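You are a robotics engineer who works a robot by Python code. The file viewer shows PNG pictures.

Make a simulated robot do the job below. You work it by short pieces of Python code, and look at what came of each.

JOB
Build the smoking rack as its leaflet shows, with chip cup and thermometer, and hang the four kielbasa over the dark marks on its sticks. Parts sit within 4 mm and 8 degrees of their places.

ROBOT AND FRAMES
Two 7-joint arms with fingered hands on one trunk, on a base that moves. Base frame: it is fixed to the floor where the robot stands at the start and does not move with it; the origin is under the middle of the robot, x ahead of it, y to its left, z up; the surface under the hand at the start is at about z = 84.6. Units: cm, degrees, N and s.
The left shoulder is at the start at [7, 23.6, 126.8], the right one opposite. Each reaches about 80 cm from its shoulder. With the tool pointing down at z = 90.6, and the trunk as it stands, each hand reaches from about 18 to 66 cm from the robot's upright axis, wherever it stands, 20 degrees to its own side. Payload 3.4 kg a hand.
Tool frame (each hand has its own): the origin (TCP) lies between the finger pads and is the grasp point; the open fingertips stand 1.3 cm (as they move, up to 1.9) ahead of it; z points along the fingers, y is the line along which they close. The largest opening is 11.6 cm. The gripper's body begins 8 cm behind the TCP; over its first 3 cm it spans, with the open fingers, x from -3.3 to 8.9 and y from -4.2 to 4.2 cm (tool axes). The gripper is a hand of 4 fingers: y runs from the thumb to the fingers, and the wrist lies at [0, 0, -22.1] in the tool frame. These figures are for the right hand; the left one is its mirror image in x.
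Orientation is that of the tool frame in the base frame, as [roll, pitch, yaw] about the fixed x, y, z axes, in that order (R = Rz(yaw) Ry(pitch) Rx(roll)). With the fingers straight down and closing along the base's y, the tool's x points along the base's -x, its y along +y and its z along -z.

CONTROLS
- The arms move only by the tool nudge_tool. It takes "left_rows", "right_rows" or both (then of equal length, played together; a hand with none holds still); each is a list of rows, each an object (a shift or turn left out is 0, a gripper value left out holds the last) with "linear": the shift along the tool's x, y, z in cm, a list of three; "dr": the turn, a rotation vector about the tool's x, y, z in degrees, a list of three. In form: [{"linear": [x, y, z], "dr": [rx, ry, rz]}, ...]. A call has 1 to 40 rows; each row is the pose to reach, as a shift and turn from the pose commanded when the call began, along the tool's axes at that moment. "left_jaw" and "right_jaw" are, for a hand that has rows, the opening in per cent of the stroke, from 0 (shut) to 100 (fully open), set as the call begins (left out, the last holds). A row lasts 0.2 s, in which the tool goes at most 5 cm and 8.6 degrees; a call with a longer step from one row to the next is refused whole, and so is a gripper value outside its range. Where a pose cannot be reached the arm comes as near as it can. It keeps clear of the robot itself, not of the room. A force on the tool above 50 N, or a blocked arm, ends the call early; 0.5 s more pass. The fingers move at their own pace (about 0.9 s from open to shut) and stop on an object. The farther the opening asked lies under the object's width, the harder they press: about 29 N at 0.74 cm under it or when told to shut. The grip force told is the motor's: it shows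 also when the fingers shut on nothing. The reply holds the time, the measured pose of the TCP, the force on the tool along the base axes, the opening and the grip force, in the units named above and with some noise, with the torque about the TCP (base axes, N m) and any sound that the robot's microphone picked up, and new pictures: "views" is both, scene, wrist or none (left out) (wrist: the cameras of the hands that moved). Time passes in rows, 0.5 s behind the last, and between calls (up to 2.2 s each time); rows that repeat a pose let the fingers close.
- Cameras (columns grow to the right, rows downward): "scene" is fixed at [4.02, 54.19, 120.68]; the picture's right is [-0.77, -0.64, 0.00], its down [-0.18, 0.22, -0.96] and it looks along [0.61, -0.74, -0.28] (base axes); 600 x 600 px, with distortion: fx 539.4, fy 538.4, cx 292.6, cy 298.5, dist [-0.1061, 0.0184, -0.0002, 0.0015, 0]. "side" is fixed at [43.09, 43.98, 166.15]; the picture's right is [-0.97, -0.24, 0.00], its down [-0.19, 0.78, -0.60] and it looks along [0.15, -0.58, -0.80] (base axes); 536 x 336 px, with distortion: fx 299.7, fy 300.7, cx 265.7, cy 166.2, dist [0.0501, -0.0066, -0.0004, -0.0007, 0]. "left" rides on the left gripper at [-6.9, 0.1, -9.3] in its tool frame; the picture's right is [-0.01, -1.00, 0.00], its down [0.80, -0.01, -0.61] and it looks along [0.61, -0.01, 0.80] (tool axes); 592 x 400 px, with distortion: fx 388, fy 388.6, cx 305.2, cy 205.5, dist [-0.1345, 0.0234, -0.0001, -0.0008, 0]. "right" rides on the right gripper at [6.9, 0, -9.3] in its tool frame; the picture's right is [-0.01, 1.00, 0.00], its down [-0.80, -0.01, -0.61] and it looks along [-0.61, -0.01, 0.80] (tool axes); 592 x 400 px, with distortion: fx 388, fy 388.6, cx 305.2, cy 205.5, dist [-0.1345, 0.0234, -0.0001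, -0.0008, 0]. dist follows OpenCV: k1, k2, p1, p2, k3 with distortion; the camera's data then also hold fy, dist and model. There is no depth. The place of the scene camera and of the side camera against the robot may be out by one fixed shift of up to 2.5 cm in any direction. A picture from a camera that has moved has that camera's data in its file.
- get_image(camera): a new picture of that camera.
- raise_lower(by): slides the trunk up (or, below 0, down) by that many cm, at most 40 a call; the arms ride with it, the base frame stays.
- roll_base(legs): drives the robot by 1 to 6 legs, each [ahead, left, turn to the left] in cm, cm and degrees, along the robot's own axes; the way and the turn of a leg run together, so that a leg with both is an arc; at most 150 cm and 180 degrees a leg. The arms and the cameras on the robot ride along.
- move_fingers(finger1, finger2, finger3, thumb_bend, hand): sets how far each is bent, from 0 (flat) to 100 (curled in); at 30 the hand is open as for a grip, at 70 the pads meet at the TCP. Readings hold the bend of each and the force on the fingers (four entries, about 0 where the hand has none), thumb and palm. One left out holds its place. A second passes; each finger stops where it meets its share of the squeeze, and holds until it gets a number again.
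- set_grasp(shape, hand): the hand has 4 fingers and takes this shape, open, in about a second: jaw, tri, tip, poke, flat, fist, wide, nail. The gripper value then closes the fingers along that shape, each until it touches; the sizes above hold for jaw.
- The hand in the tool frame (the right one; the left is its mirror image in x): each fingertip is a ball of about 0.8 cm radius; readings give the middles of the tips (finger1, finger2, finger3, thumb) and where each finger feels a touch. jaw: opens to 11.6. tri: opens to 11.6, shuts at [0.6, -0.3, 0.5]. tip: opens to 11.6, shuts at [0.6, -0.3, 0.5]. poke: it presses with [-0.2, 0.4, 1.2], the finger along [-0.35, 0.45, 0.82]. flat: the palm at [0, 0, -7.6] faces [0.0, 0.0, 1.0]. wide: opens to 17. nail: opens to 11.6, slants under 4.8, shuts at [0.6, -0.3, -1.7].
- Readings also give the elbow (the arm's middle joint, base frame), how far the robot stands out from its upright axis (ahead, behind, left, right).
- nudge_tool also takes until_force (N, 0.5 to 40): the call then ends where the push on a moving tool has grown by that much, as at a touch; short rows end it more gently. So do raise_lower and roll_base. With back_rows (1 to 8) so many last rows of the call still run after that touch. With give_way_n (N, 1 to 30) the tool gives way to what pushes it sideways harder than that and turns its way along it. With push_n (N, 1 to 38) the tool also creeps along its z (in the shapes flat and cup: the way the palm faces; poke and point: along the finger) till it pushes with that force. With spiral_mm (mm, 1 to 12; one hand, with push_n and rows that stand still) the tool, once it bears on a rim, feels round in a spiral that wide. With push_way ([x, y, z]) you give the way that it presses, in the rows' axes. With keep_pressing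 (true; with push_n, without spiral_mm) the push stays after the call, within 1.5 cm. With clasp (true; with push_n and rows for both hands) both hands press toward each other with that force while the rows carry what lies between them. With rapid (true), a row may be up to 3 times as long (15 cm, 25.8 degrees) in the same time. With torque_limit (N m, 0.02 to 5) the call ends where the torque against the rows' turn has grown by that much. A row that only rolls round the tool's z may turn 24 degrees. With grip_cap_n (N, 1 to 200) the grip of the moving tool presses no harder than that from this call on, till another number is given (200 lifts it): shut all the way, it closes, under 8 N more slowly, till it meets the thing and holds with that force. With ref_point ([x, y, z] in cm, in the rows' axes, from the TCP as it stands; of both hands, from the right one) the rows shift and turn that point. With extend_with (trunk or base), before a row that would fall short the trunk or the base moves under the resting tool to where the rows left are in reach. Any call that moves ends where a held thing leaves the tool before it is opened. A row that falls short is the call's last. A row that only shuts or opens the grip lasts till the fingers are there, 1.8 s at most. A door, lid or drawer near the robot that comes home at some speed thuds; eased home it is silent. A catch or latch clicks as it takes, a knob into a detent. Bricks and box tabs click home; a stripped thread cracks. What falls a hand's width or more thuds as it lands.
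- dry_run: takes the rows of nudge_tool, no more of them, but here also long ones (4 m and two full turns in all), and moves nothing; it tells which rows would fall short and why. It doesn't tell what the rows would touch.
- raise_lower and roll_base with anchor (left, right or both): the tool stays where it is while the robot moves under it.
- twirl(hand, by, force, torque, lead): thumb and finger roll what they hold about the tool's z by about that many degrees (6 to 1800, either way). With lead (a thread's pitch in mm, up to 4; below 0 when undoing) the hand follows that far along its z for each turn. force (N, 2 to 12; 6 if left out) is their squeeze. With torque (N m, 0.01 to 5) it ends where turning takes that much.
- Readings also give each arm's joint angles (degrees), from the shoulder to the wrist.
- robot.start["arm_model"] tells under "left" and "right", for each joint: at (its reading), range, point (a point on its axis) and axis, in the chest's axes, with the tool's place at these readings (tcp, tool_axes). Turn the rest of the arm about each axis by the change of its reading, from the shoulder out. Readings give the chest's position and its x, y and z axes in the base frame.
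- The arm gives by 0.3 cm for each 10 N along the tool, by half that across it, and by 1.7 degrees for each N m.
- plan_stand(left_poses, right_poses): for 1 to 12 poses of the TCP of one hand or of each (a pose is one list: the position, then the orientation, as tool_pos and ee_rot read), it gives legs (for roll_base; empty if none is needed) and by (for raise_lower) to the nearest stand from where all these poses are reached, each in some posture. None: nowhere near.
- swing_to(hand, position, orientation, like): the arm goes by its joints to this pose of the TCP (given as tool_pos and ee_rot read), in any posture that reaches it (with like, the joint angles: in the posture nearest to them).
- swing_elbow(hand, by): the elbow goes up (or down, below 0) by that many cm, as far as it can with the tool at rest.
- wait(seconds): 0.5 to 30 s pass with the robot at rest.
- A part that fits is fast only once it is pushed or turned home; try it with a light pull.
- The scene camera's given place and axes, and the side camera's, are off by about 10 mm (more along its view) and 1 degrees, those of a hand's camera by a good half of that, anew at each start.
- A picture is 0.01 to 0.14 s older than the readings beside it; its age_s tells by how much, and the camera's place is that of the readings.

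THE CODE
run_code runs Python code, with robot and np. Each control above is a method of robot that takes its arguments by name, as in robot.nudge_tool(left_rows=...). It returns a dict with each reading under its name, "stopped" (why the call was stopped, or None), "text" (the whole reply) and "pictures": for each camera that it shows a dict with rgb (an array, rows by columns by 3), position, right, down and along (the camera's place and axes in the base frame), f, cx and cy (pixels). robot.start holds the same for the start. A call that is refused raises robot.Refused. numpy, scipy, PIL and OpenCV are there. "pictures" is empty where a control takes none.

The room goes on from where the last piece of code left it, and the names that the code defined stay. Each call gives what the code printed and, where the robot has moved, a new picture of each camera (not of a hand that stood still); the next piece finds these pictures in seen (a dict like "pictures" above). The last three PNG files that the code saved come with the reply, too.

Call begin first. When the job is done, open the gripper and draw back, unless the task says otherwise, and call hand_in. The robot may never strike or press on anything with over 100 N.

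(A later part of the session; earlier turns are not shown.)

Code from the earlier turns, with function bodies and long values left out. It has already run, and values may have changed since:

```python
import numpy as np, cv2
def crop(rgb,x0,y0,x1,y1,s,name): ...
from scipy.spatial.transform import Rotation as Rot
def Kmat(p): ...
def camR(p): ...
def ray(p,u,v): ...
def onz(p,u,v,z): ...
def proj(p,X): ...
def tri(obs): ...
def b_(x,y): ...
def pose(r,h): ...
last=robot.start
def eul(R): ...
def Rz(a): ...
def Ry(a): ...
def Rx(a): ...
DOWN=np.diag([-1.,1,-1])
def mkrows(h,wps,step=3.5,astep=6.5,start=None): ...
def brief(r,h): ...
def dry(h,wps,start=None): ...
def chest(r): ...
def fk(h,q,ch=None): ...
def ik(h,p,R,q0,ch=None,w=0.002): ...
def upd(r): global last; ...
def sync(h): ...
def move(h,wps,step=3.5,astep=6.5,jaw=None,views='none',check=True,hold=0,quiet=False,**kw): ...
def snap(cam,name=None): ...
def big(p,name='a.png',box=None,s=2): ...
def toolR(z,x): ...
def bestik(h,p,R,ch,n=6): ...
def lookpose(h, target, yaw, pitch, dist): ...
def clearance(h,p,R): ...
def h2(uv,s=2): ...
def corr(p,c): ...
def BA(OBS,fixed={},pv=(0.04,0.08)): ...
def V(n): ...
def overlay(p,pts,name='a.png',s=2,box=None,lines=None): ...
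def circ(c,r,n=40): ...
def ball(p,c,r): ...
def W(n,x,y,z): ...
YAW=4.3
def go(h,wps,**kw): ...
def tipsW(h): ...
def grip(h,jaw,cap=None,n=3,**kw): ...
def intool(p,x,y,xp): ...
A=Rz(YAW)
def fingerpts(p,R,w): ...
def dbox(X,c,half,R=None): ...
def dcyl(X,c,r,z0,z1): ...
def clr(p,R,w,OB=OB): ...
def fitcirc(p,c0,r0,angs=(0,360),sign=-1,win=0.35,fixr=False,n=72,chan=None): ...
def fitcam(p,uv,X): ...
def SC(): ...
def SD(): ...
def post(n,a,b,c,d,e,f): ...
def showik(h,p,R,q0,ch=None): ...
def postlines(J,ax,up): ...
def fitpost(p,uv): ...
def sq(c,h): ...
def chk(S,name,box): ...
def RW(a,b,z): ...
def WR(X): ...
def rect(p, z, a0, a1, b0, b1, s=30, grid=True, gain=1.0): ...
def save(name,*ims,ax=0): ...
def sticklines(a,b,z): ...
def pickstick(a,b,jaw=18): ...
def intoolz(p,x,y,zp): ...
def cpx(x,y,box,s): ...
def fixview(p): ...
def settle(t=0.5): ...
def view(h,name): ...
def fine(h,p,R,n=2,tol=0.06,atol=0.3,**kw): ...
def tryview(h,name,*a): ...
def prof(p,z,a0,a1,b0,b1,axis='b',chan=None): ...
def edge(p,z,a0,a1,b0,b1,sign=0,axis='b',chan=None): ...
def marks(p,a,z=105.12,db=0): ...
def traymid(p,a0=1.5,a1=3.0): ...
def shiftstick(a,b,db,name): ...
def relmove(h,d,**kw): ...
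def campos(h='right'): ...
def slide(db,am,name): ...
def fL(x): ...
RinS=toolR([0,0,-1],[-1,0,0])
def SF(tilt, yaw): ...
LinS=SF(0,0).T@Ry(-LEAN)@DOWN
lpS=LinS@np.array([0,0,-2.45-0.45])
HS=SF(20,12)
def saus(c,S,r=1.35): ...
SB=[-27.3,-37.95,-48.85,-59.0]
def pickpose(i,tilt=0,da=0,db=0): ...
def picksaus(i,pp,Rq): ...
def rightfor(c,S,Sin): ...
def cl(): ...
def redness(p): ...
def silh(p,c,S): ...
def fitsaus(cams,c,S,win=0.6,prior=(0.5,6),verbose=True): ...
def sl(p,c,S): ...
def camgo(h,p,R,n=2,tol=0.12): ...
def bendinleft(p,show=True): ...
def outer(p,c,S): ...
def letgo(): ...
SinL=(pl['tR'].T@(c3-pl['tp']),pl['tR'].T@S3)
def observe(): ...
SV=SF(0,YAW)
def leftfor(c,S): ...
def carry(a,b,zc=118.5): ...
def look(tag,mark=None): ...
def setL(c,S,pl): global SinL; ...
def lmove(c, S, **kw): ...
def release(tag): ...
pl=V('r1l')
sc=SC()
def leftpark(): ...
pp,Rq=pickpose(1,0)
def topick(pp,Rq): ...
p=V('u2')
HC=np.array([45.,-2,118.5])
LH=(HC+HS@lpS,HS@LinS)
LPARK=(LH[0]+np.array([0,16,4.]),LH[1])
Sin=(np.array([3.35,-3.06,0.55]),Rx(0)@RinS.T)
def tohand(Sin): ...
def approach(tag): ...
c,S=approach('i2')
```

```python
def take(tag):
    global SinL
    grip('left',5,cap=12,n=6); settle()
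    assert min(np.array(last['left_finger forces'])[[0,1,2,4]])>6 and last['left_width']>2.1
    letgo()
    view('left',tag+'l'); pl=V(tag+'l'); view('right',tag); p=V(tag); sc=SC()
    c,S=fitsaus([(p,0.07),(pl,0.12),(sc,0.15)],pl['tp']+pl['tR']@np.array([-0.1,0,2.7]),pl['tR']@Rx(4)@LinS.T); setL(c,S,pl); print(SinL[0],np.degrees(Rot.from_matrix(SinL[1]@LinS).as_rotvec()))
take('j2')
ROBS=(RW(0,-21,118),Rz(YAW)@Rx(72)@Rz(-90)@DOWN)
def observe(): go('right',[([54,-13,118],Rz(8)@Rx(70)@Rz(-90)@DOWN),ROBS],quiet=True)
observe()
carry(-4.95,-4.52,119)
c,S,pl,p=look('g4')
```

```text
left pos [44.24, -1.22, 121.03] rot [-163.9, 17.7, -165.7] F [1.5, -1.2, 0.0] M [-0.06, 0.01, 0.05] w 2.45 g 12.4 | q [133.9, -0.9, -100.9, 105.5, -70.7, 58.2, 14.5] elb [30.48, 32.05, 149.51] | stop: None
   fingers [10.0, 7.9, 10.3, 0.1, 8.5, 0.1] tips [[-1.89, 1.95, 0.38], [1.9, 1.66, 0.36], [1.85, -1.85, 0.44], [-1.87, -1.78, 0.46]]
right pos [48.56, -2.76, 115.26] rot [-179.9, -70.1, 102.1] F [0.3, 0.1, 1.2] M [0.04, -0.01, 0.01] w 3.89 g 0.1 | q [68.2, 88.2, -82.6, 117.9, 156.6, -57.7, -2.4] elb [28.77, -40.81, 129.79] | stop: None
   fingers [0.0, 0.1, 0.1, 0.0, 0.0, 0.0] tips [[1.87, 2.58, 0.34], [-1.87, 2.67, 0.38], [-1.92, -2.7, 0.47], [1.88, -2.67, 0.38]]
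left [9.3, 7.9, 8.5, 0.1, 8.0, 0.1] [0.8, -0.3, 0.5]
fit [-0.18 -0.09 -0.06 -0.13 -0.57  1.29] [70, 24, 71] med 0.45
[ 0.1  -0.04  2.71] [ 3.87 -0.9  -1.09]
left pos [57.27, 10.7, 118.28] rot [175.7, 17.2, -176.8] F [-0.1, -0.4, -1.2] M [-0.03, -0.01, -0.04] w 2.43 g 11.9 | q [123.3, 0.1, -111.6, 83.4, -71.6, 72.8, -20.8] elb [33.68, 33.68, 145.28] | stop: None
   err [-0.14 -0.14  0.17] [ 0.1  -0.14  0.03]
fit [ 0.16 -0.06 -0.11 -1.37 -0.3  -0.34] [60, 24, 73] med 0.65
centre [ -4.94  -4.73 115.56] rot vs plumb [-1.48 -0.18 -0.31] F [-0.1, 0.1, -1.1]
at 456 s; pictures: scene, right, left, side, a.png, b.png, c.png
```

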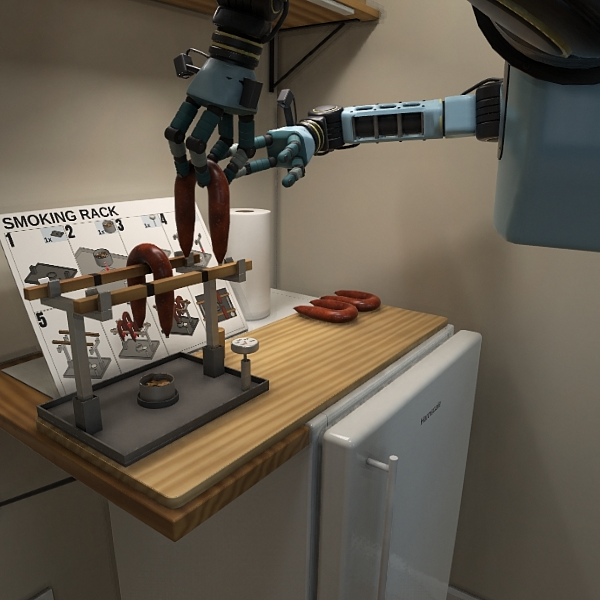

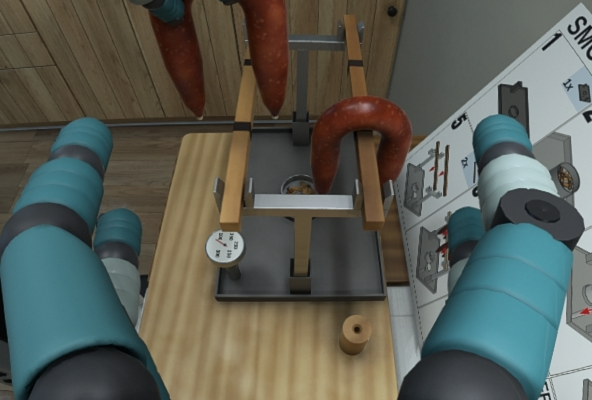

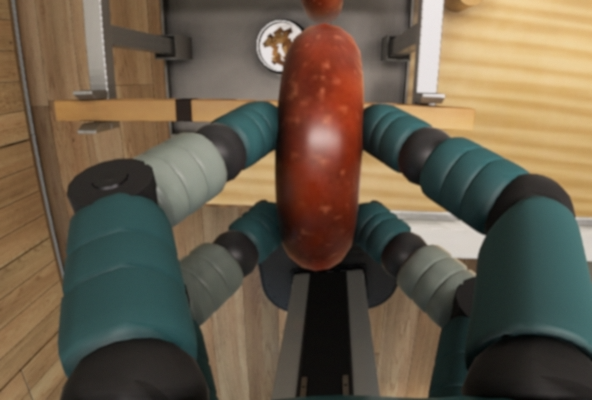

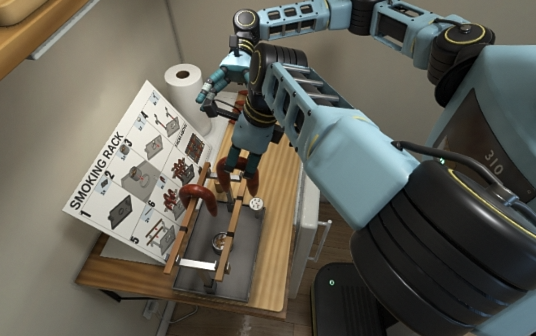

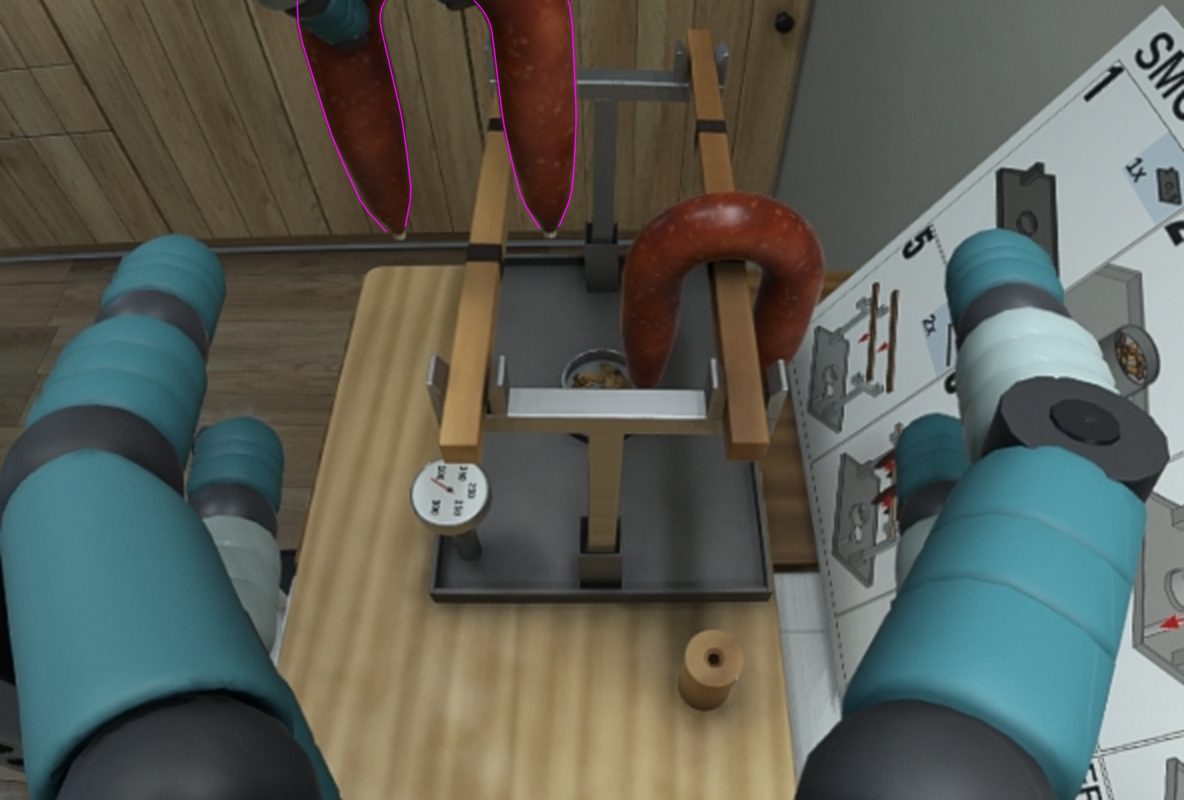

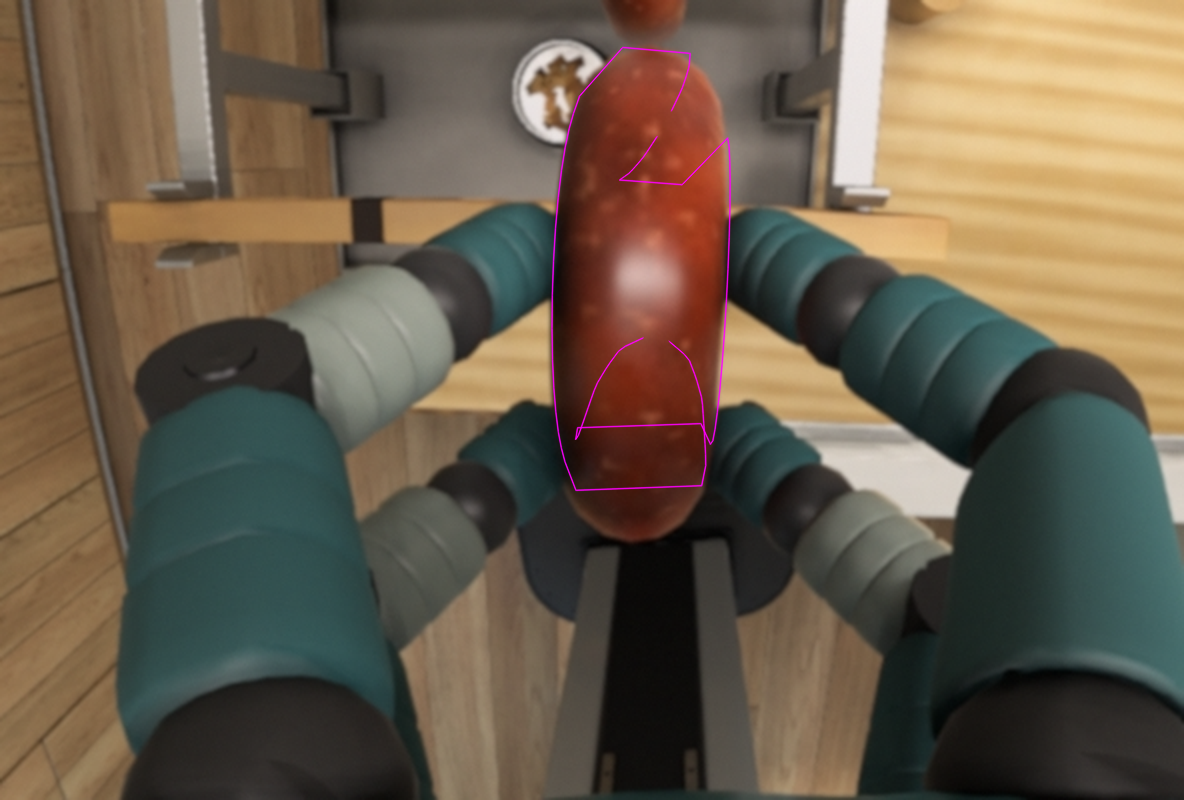

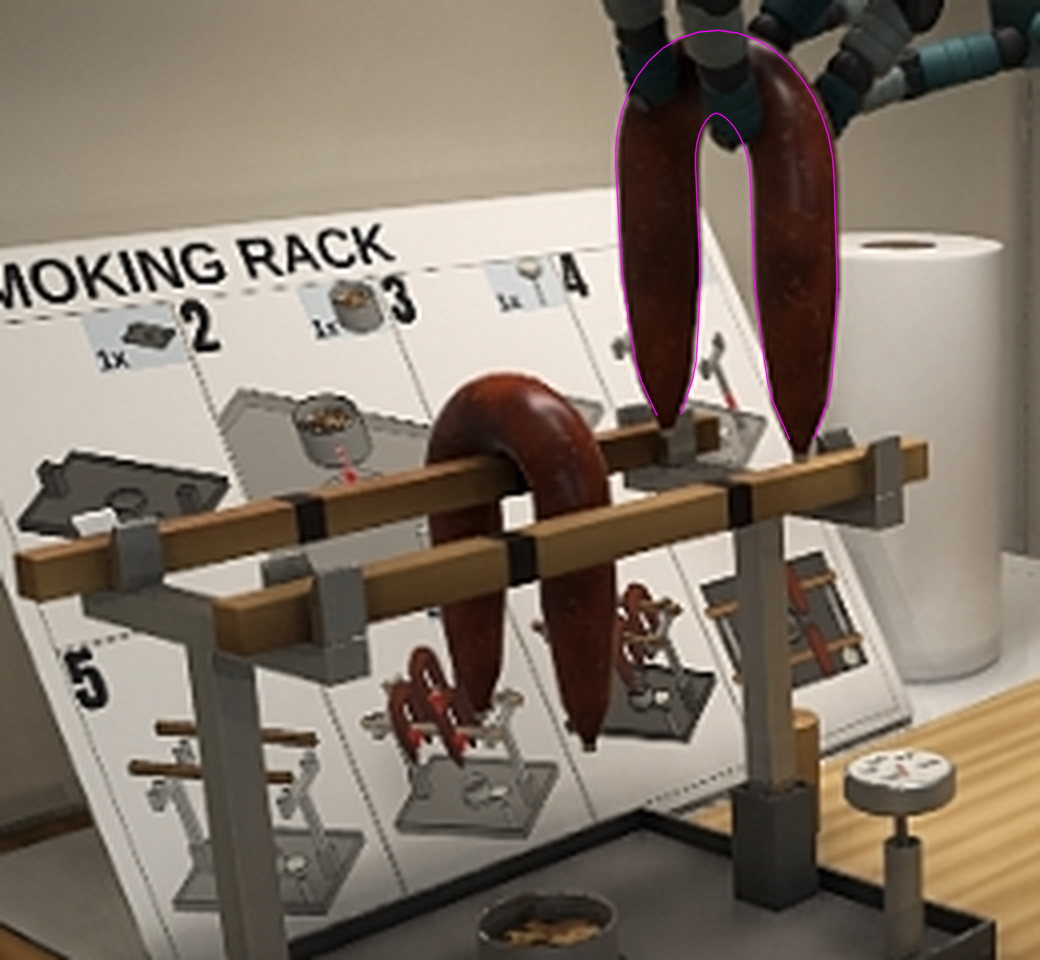

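```python
setL(c,S,pl)
def sticka(p,a,b0,b1,z=105.12):
    x,v=prof(p,z,a-1.5,a+1.5,b0,b1,'a'); return edge(p,z,a+0.2,a+1.3,b0,b1,0,'a'),edge(p,z,a-1.3,a-0.2,b0,b1,0,'a')
print('near stick from right cam',sticka(p,-4.9,-3,-1),'far',sticka(p,5.5,-10,-8))
lmove(RW(-4.85,-4.5,114),SV,step=1)
r=lmove(RW(-4.85,-4.5,105.0),SV,step=0.7,until_force=3); print(r['stopped'])
c,S,pl,p=look('g5')
save('b.png',rect(pl,105.12,-11,3,-17,9,42))
```

```text
near stick from right cam (np.float64(-4.130000000000001), np.float64(-5.470000000000001)) far (np.float64(6.29), np.float64(4.95))
None
fit [0.11 0.07 0.23 1.37 0.68 0.31] [44, 22, 64] med 0.61
centre [ -4.84  -4.52 105.25] rot vs plumb [1.64 0.7  0.19] F [0.2, 0.5, -1.2]
at 464 s; pictures: scene, left, side, a.png, c.png, b.png
```

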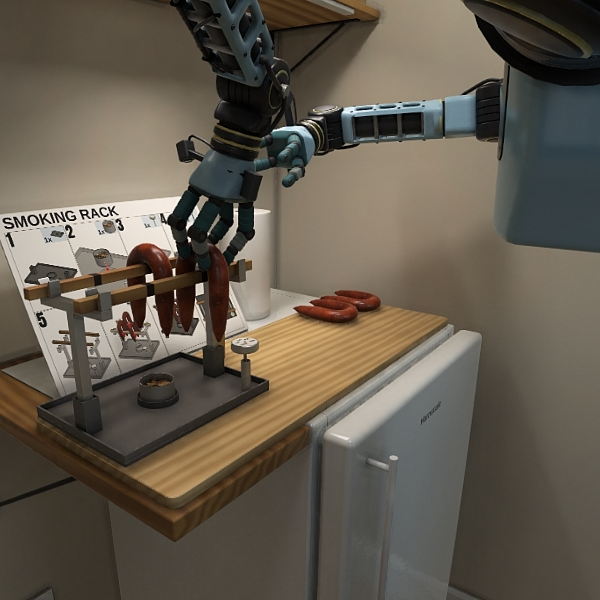

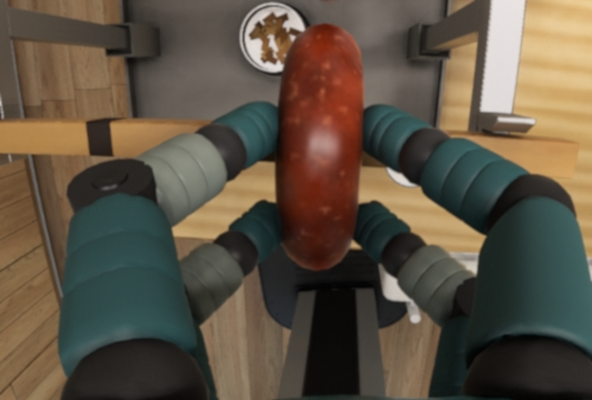

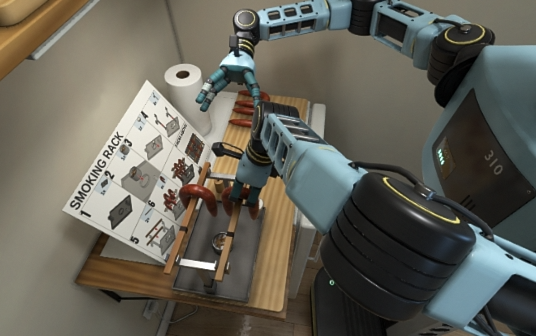

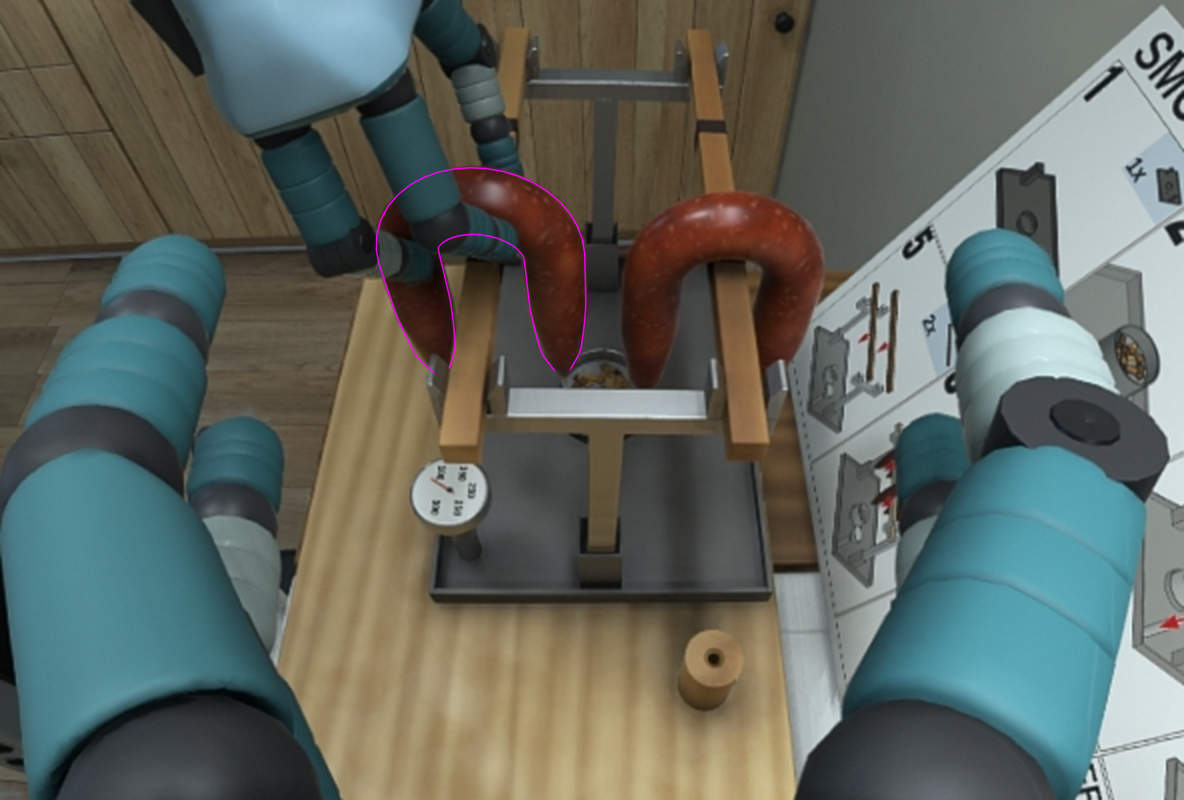

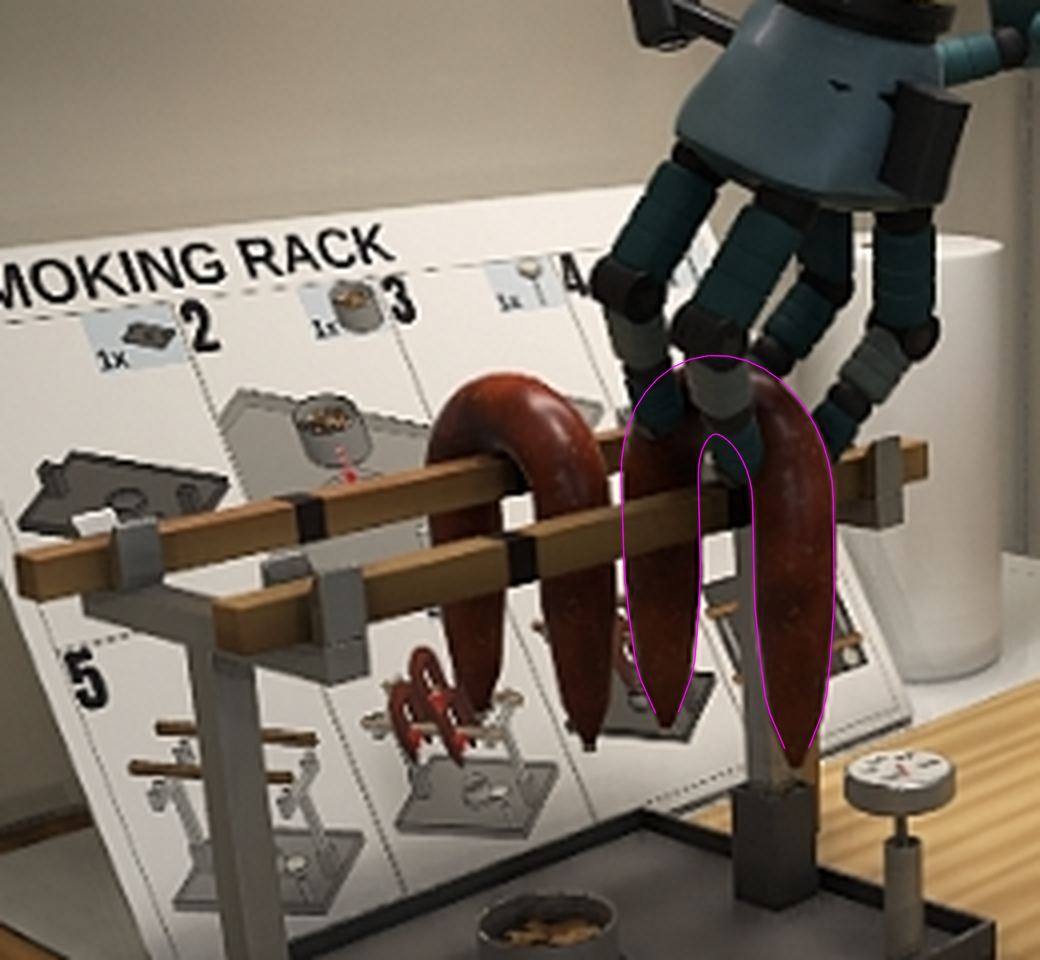

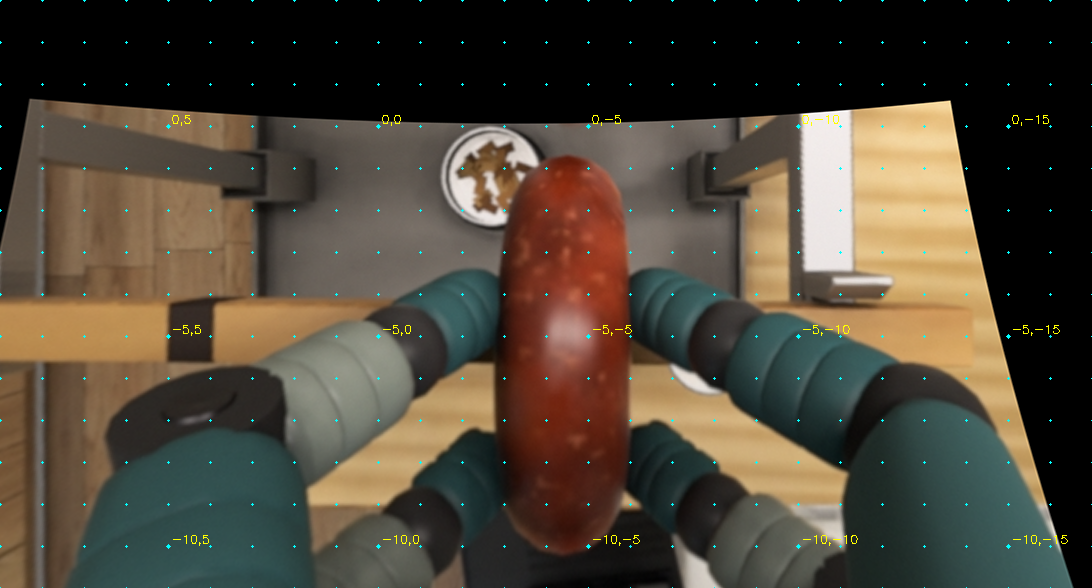

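```python
red=lambda im:(im[...,0]-im[...,1])/(im[...,0]+im[...,1]+8)
def apexb(p,c):
    a,b,z=WR(c); z+=3.1
    l=edge(p,z,a-0.5,a+0.5,b+0.7,b+2.0,-1,'b',red); r=edge(p,z,a-0.5,a+0.5,b-2.0,b-0.7,1,'b',red); return (l+r)/2,l-r
def markb(p,a,m,z=105.12): return (edge(p,z,a-.3,a+.3,m-1.2,m+0.1,-1)+edge(p,z,a-.3,a+.3,m-0.1,m+1.2,1))/2
ab,w=apexb(pl,c); mo=markb(pl,-4.95,4.5); print('apex',ab,w,'other mark',mo,'cam',WR(pl['position']))
db=(mo-9.03)-ab; print('db',db)
setL(c,S,pl); cr=WR(c)
r=lmove(RW(-4.8,cr[1]+db,102.7),SV,step=0.12,until_force=2.5); print(r['stopped'])
c,S,pl,p=look('g6')
ab,w=apexb(pl,c); mo=markb(pl,-4.95,4.5); print('apex',ab,w,'other mark',mo,'off',ab-(mo-9.0))
save('b.png',rect(pl,105.12,-11,3,-17,9,42))
```

```text
apex -4.578465600307591 2.4200000000000004 other mark 4.47 cam [ -2.12  -5.19 119.33]
db 0.018465600307591146
stopped in row 14 (left hand): the force on the tool changed by as much as was asked; the commanded pose now lies on the row's line, as far along as the tool got
fit [-0.02 -0.07 -0.07 -1.08 -0.64 -0.05] [36, 24, 64] med 0.65
centre [ -4.76  -4.58 103.9 ] rot vs plumb [-0.47  0.08  0.17] F [-0.9, 0.6, -0.6]
apex -4.53364443912299 2.44 other mark 4.63 off -0.1636444391229901
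at 469 s; pictures: scene, left, side, a.png, c.png, b.png
```

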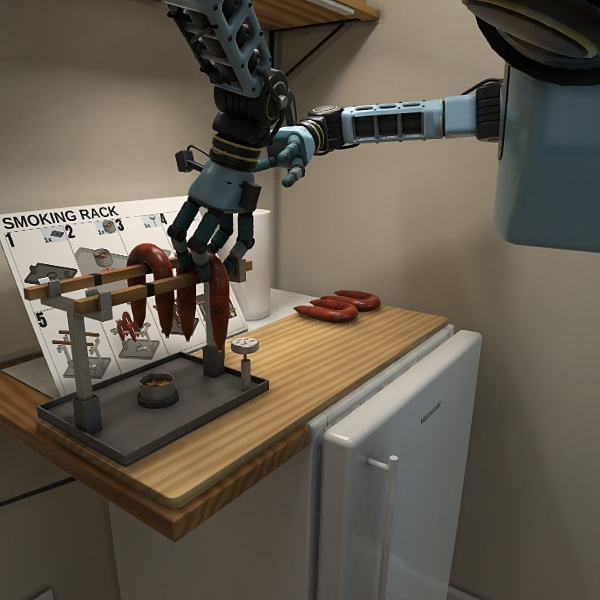

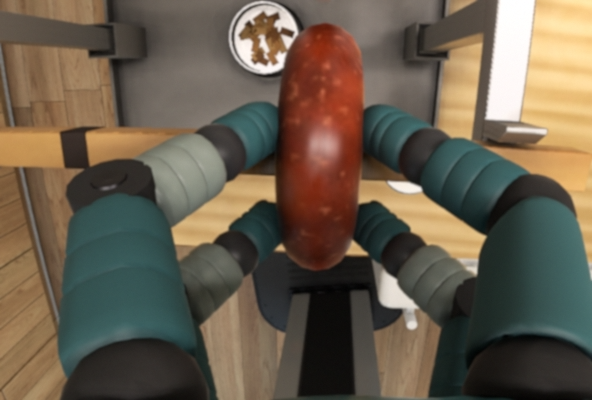

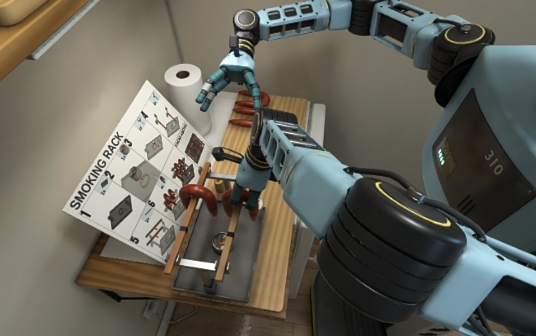

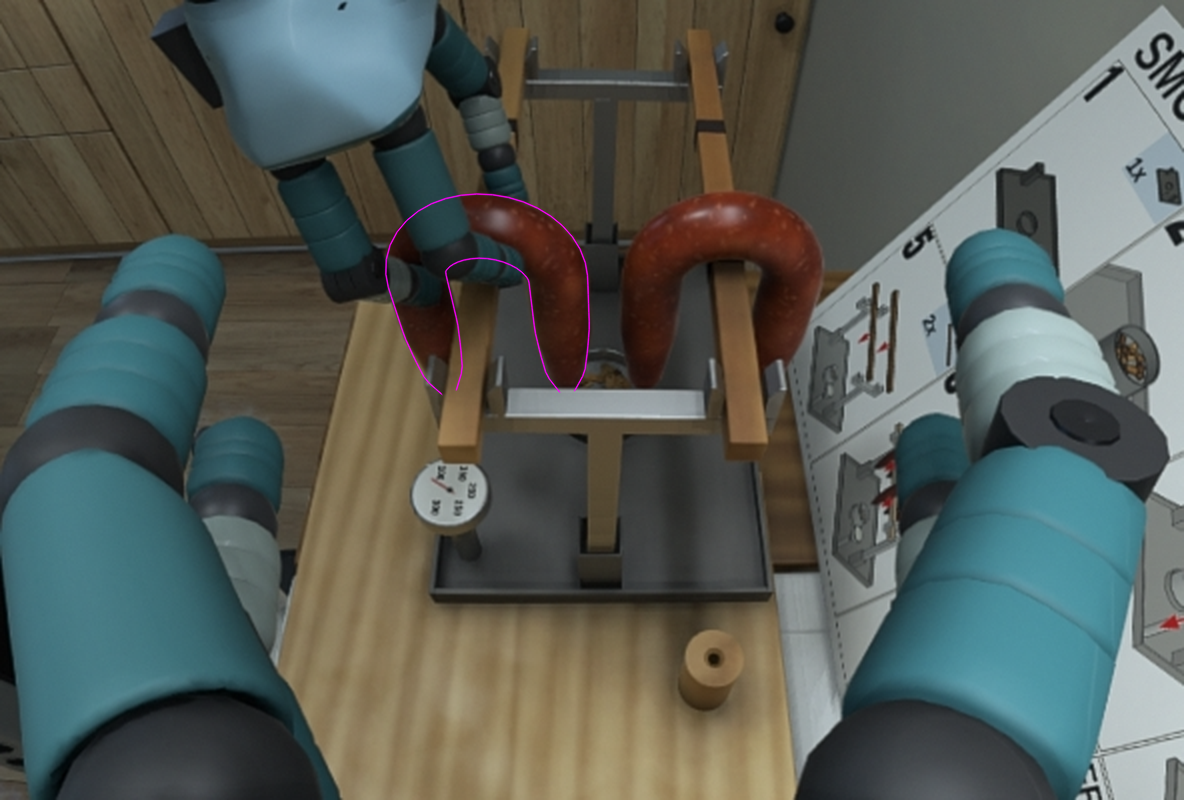

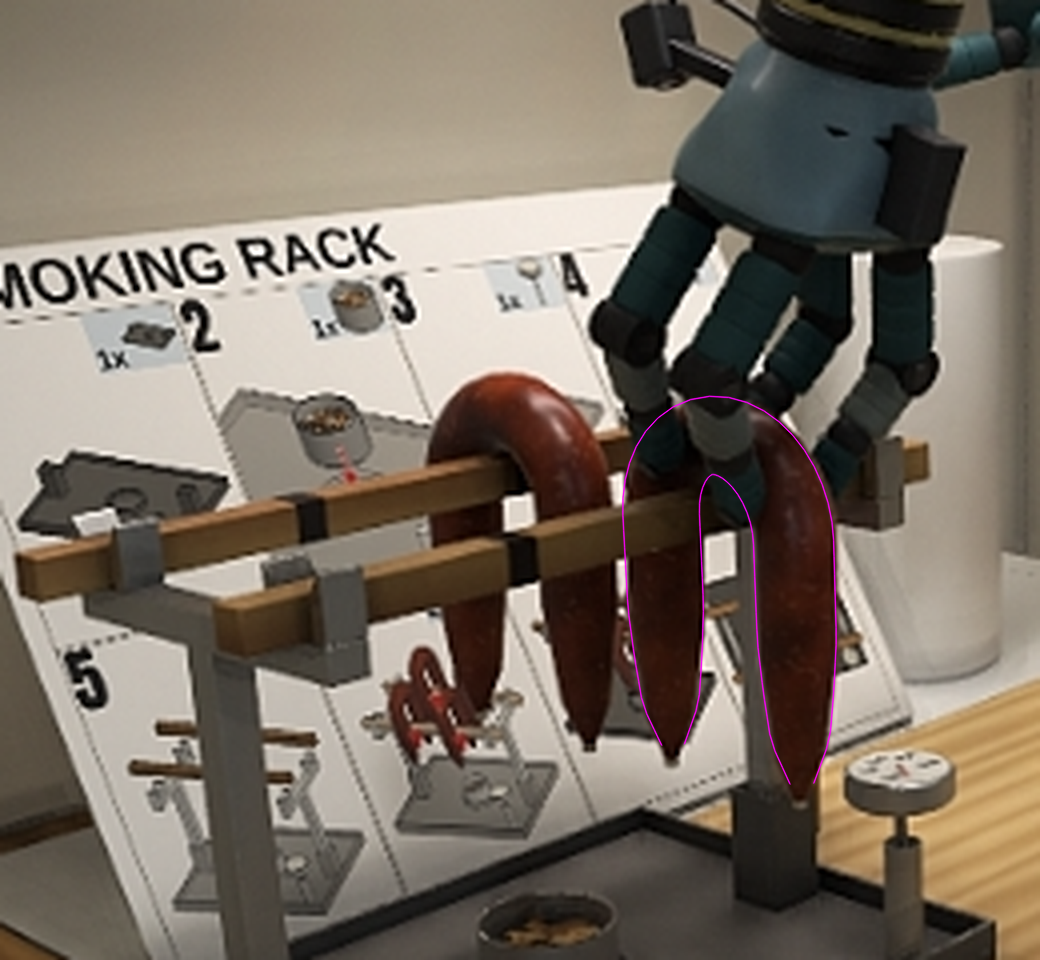

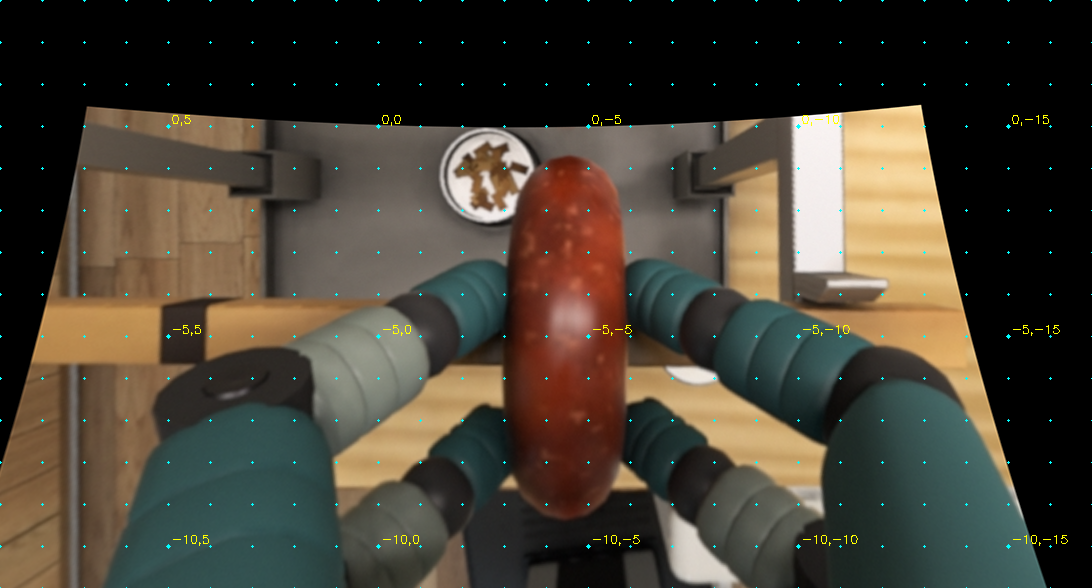

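```python
release('r2')
pl=V('r2l'); p=V('r2'); sc=SC()
for a0,b0 in((5.4,-4.3),(-4.95,-4.55)):
    c,S=fitsaus([(p,0.07),(pl,0.1),(sc,0.15)],RW(a0,b0,103.55),SV,win=0.5); print('centre',WR(c),'rot',np.degrees(Rot.from_matrix(A.T@S@SV.T@A).as_rotvec()))
print('apex',apexb(pl,c),markb(pl,-5.1,4.5))
overlay(p,[],'a.png',lines=sl(p,c,S)); save('b.png',rect(pl,105.12,-12,6,-17,9,42)); overlay(sc,[],'c.png',s=4,box=(20,200,280,420),lines=sl(sc,c,S))
```

```text
left pos [57.54, 10.86, 106.45] rot [175.3, 17.1, -176.8] F [-0.2, 0.1, -0.3] M [-0.01, -0.01, -0.03] w 2.91 g 0.0 | q [113.6, -4.4, -121.3, 84.6, -80.0, 61.4, -13.6] elb [35.94, 32.08, 140.42] | stop: None
   fingers [0.2, 0.1, 0.1, 0.0, 0.1, 0.1] tips [[-1.91, 2.19, 0.46], [1.85, 1.94, 0.46], [1.86, -2.1, 0.34], [-1.81, -1.99, 0.3]]
left pos [57.54, 10.86, 106.45] rot [175.3, 17.1, -176.8] F [0.2, 0.1, -0.5] M [0.02, 0.03, -0.02] w 4.37 g 0.1 | q [113.6, -4.4, -121.3, 84.6, -80.0, 61.4, -13.5] elb [35.94, 32.08, 140.42] | stop: None
   fingers [0.1, 0.0, 0.0, 0.0, 0.0, 0.1] tips [[-1.84, 3.0, 0.49], [1.87, 2.97, 0.48], [1.93, -2.96, 0.48], [-1.74, -3.03, 0.39]]
left pos [56.31, 10.84, 112.59] rot [175.3, 17.1, -176.8] F [0.2, 0.1, 0.2] M [0.02, 0.03, 0.01] w 11.56 g 0.0 | q [120.1, -0.6, -115.7, 88.4, -75.7, 67.4, -15.1] elb [34.33, 33.58, 143.62] | stop: None
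   fingers [0.1, 0.0, 0.1, 0.1, 0.1, 0.0] tips [[-1.92, 6.56, 0.48], [1.91, 6.6, 0.38], [1.85, -6.79, 0.48], [-1.77, -6.56, 0.56]]
fit [-0.32  0.04  0.2  -0.32 -1.57  0.28] [79, 0, 56] med 0.35
centre [  5.08  -4.24 103.75] rot [-0.44 -1.54  0.28]
fit [-0.26 -0.15  0.21 -1.2  -3.14  0.01] [58, 26, 75] med 0.35
centre [ -5.22  -4.68 103.76] rot [-1.43 -3.04  0.01]
apex (np.float64(-4.598512665919191), np.float64(2.58)) 4.44
at 480 s; pictures: scene, left, side, a.png, b.png, c.png
```

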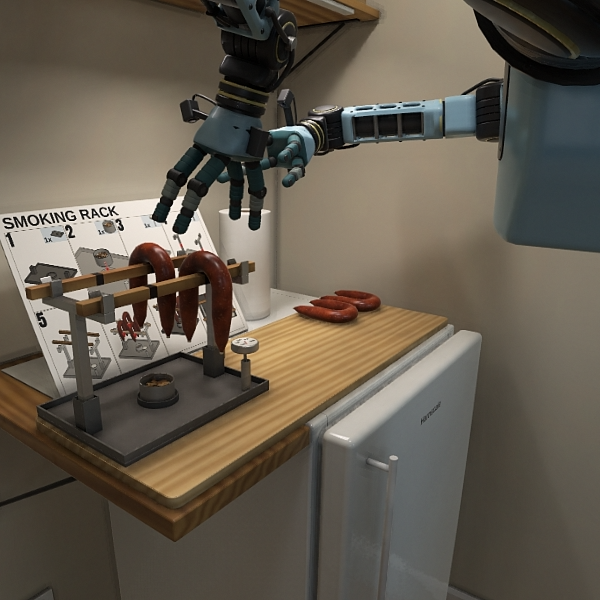

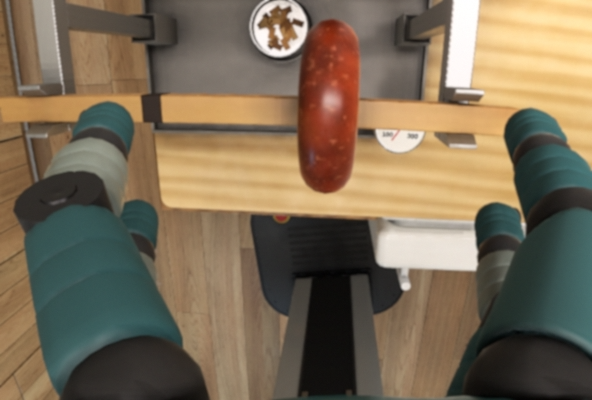

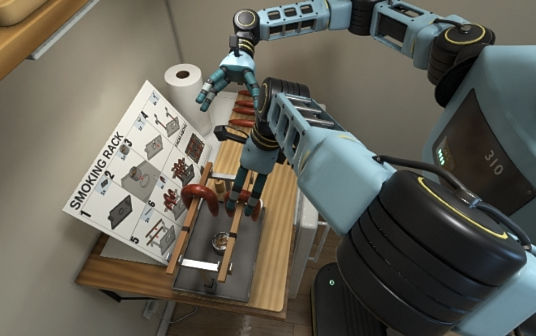

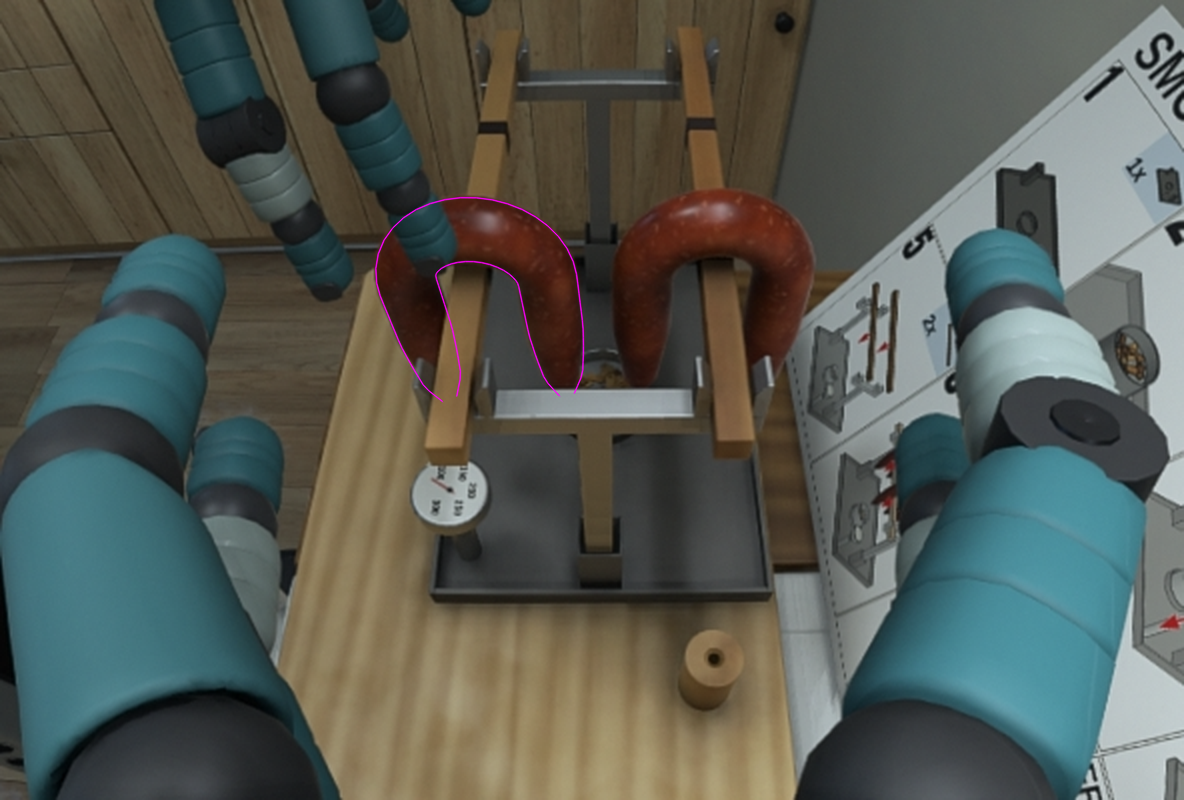

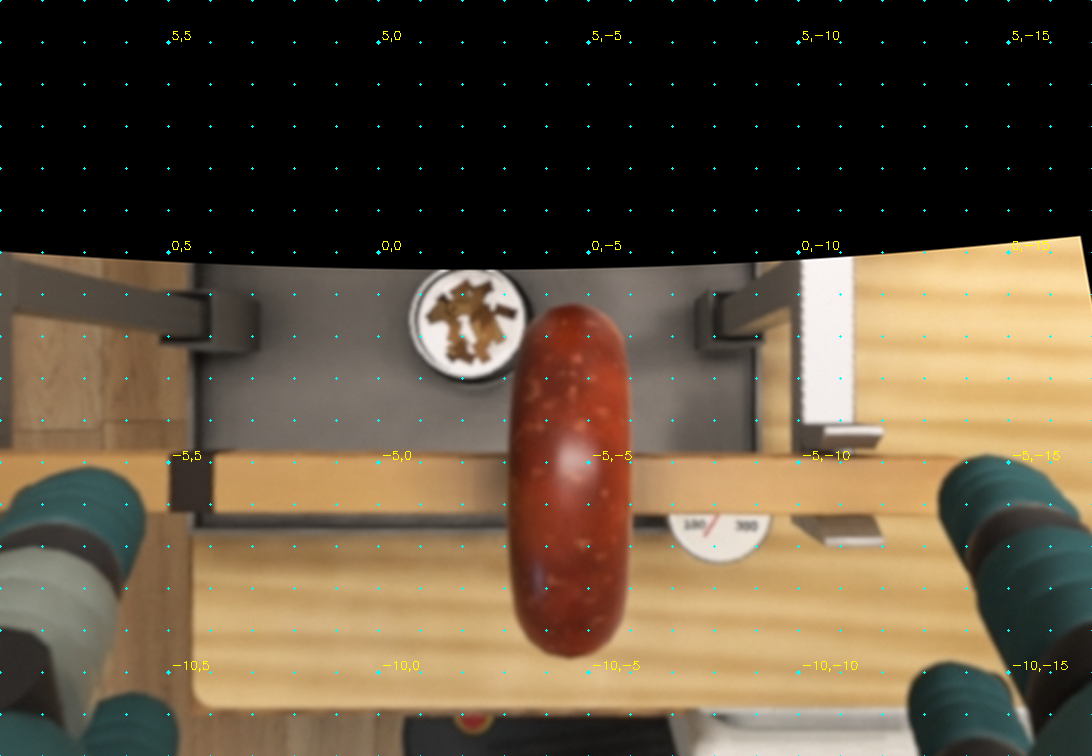

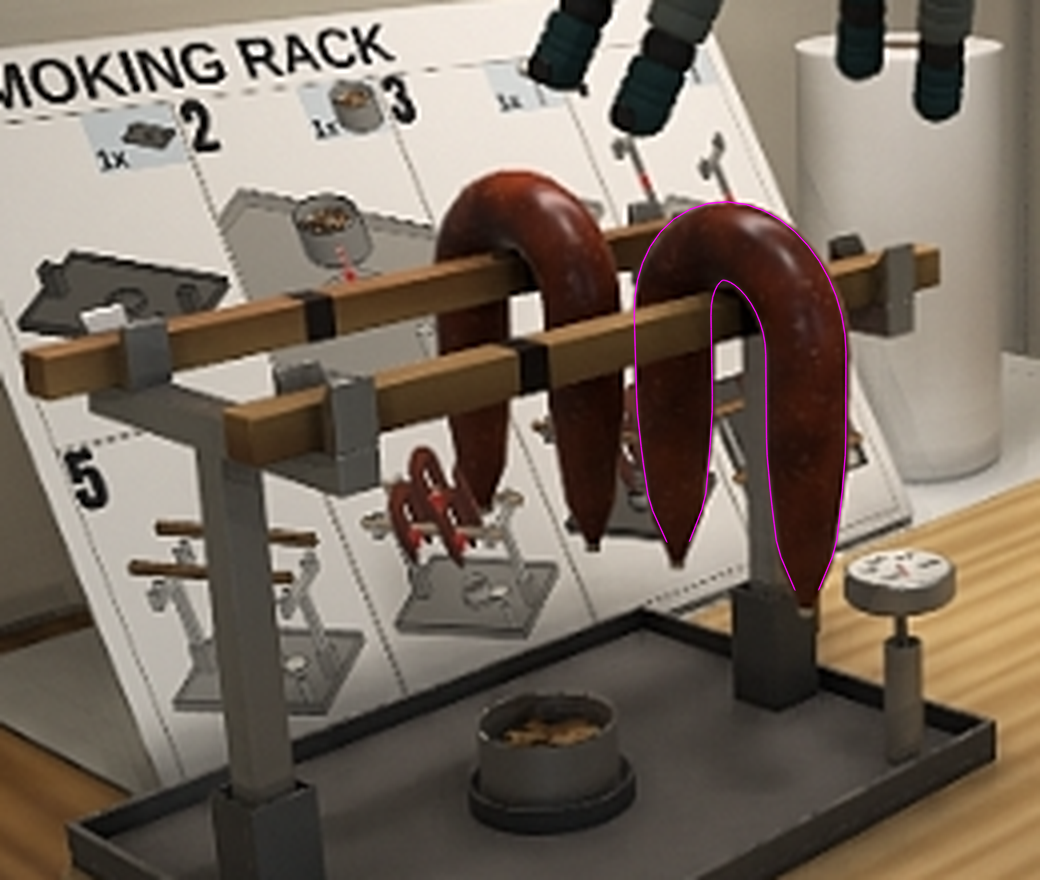

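```python
import inspect
leftpark()
pp,Rq=pickpose(2,0)
try:
    topick(pp,Rq)
except Exception as e:
    print('ERR',e)
view('right','u2'); overlay(V('u2'),[],lines=saus(RW(0.95,SB[2],87.9),A)); brief(last,'right')
```

```text
right pos [70.44, -29.18, 93.0] rot [180.0, 0.2, -175.7] F [-0.2, 0.3, -0.5] M [0.0, -0.01, -0.03] w 3.77 g 0.0 | q [71.6, 53.2, -91.0, 50.7, 91.4, -70.5, -85.1] elb [41.59, -31.09, 125.34] | stop: None
   err [0.07 0.21 0.1 ] [ 0.01 -0.2   0.  ]
right pos [70.45, -29.17, 93.01] rot [180.0, 0.2, -175.7] F [0.2, 1.0, 0.2] M [-0.01, 0.0, 0.01] w 3.77 g 0.1 | q [71.6, 53.2, -91.0, 50.7, 91.4, -70.5, -85.1] elb [41.59, -31.09, 125.34] | stop: None
at 491 s; pictures: scene, right, left, side, a.png
```

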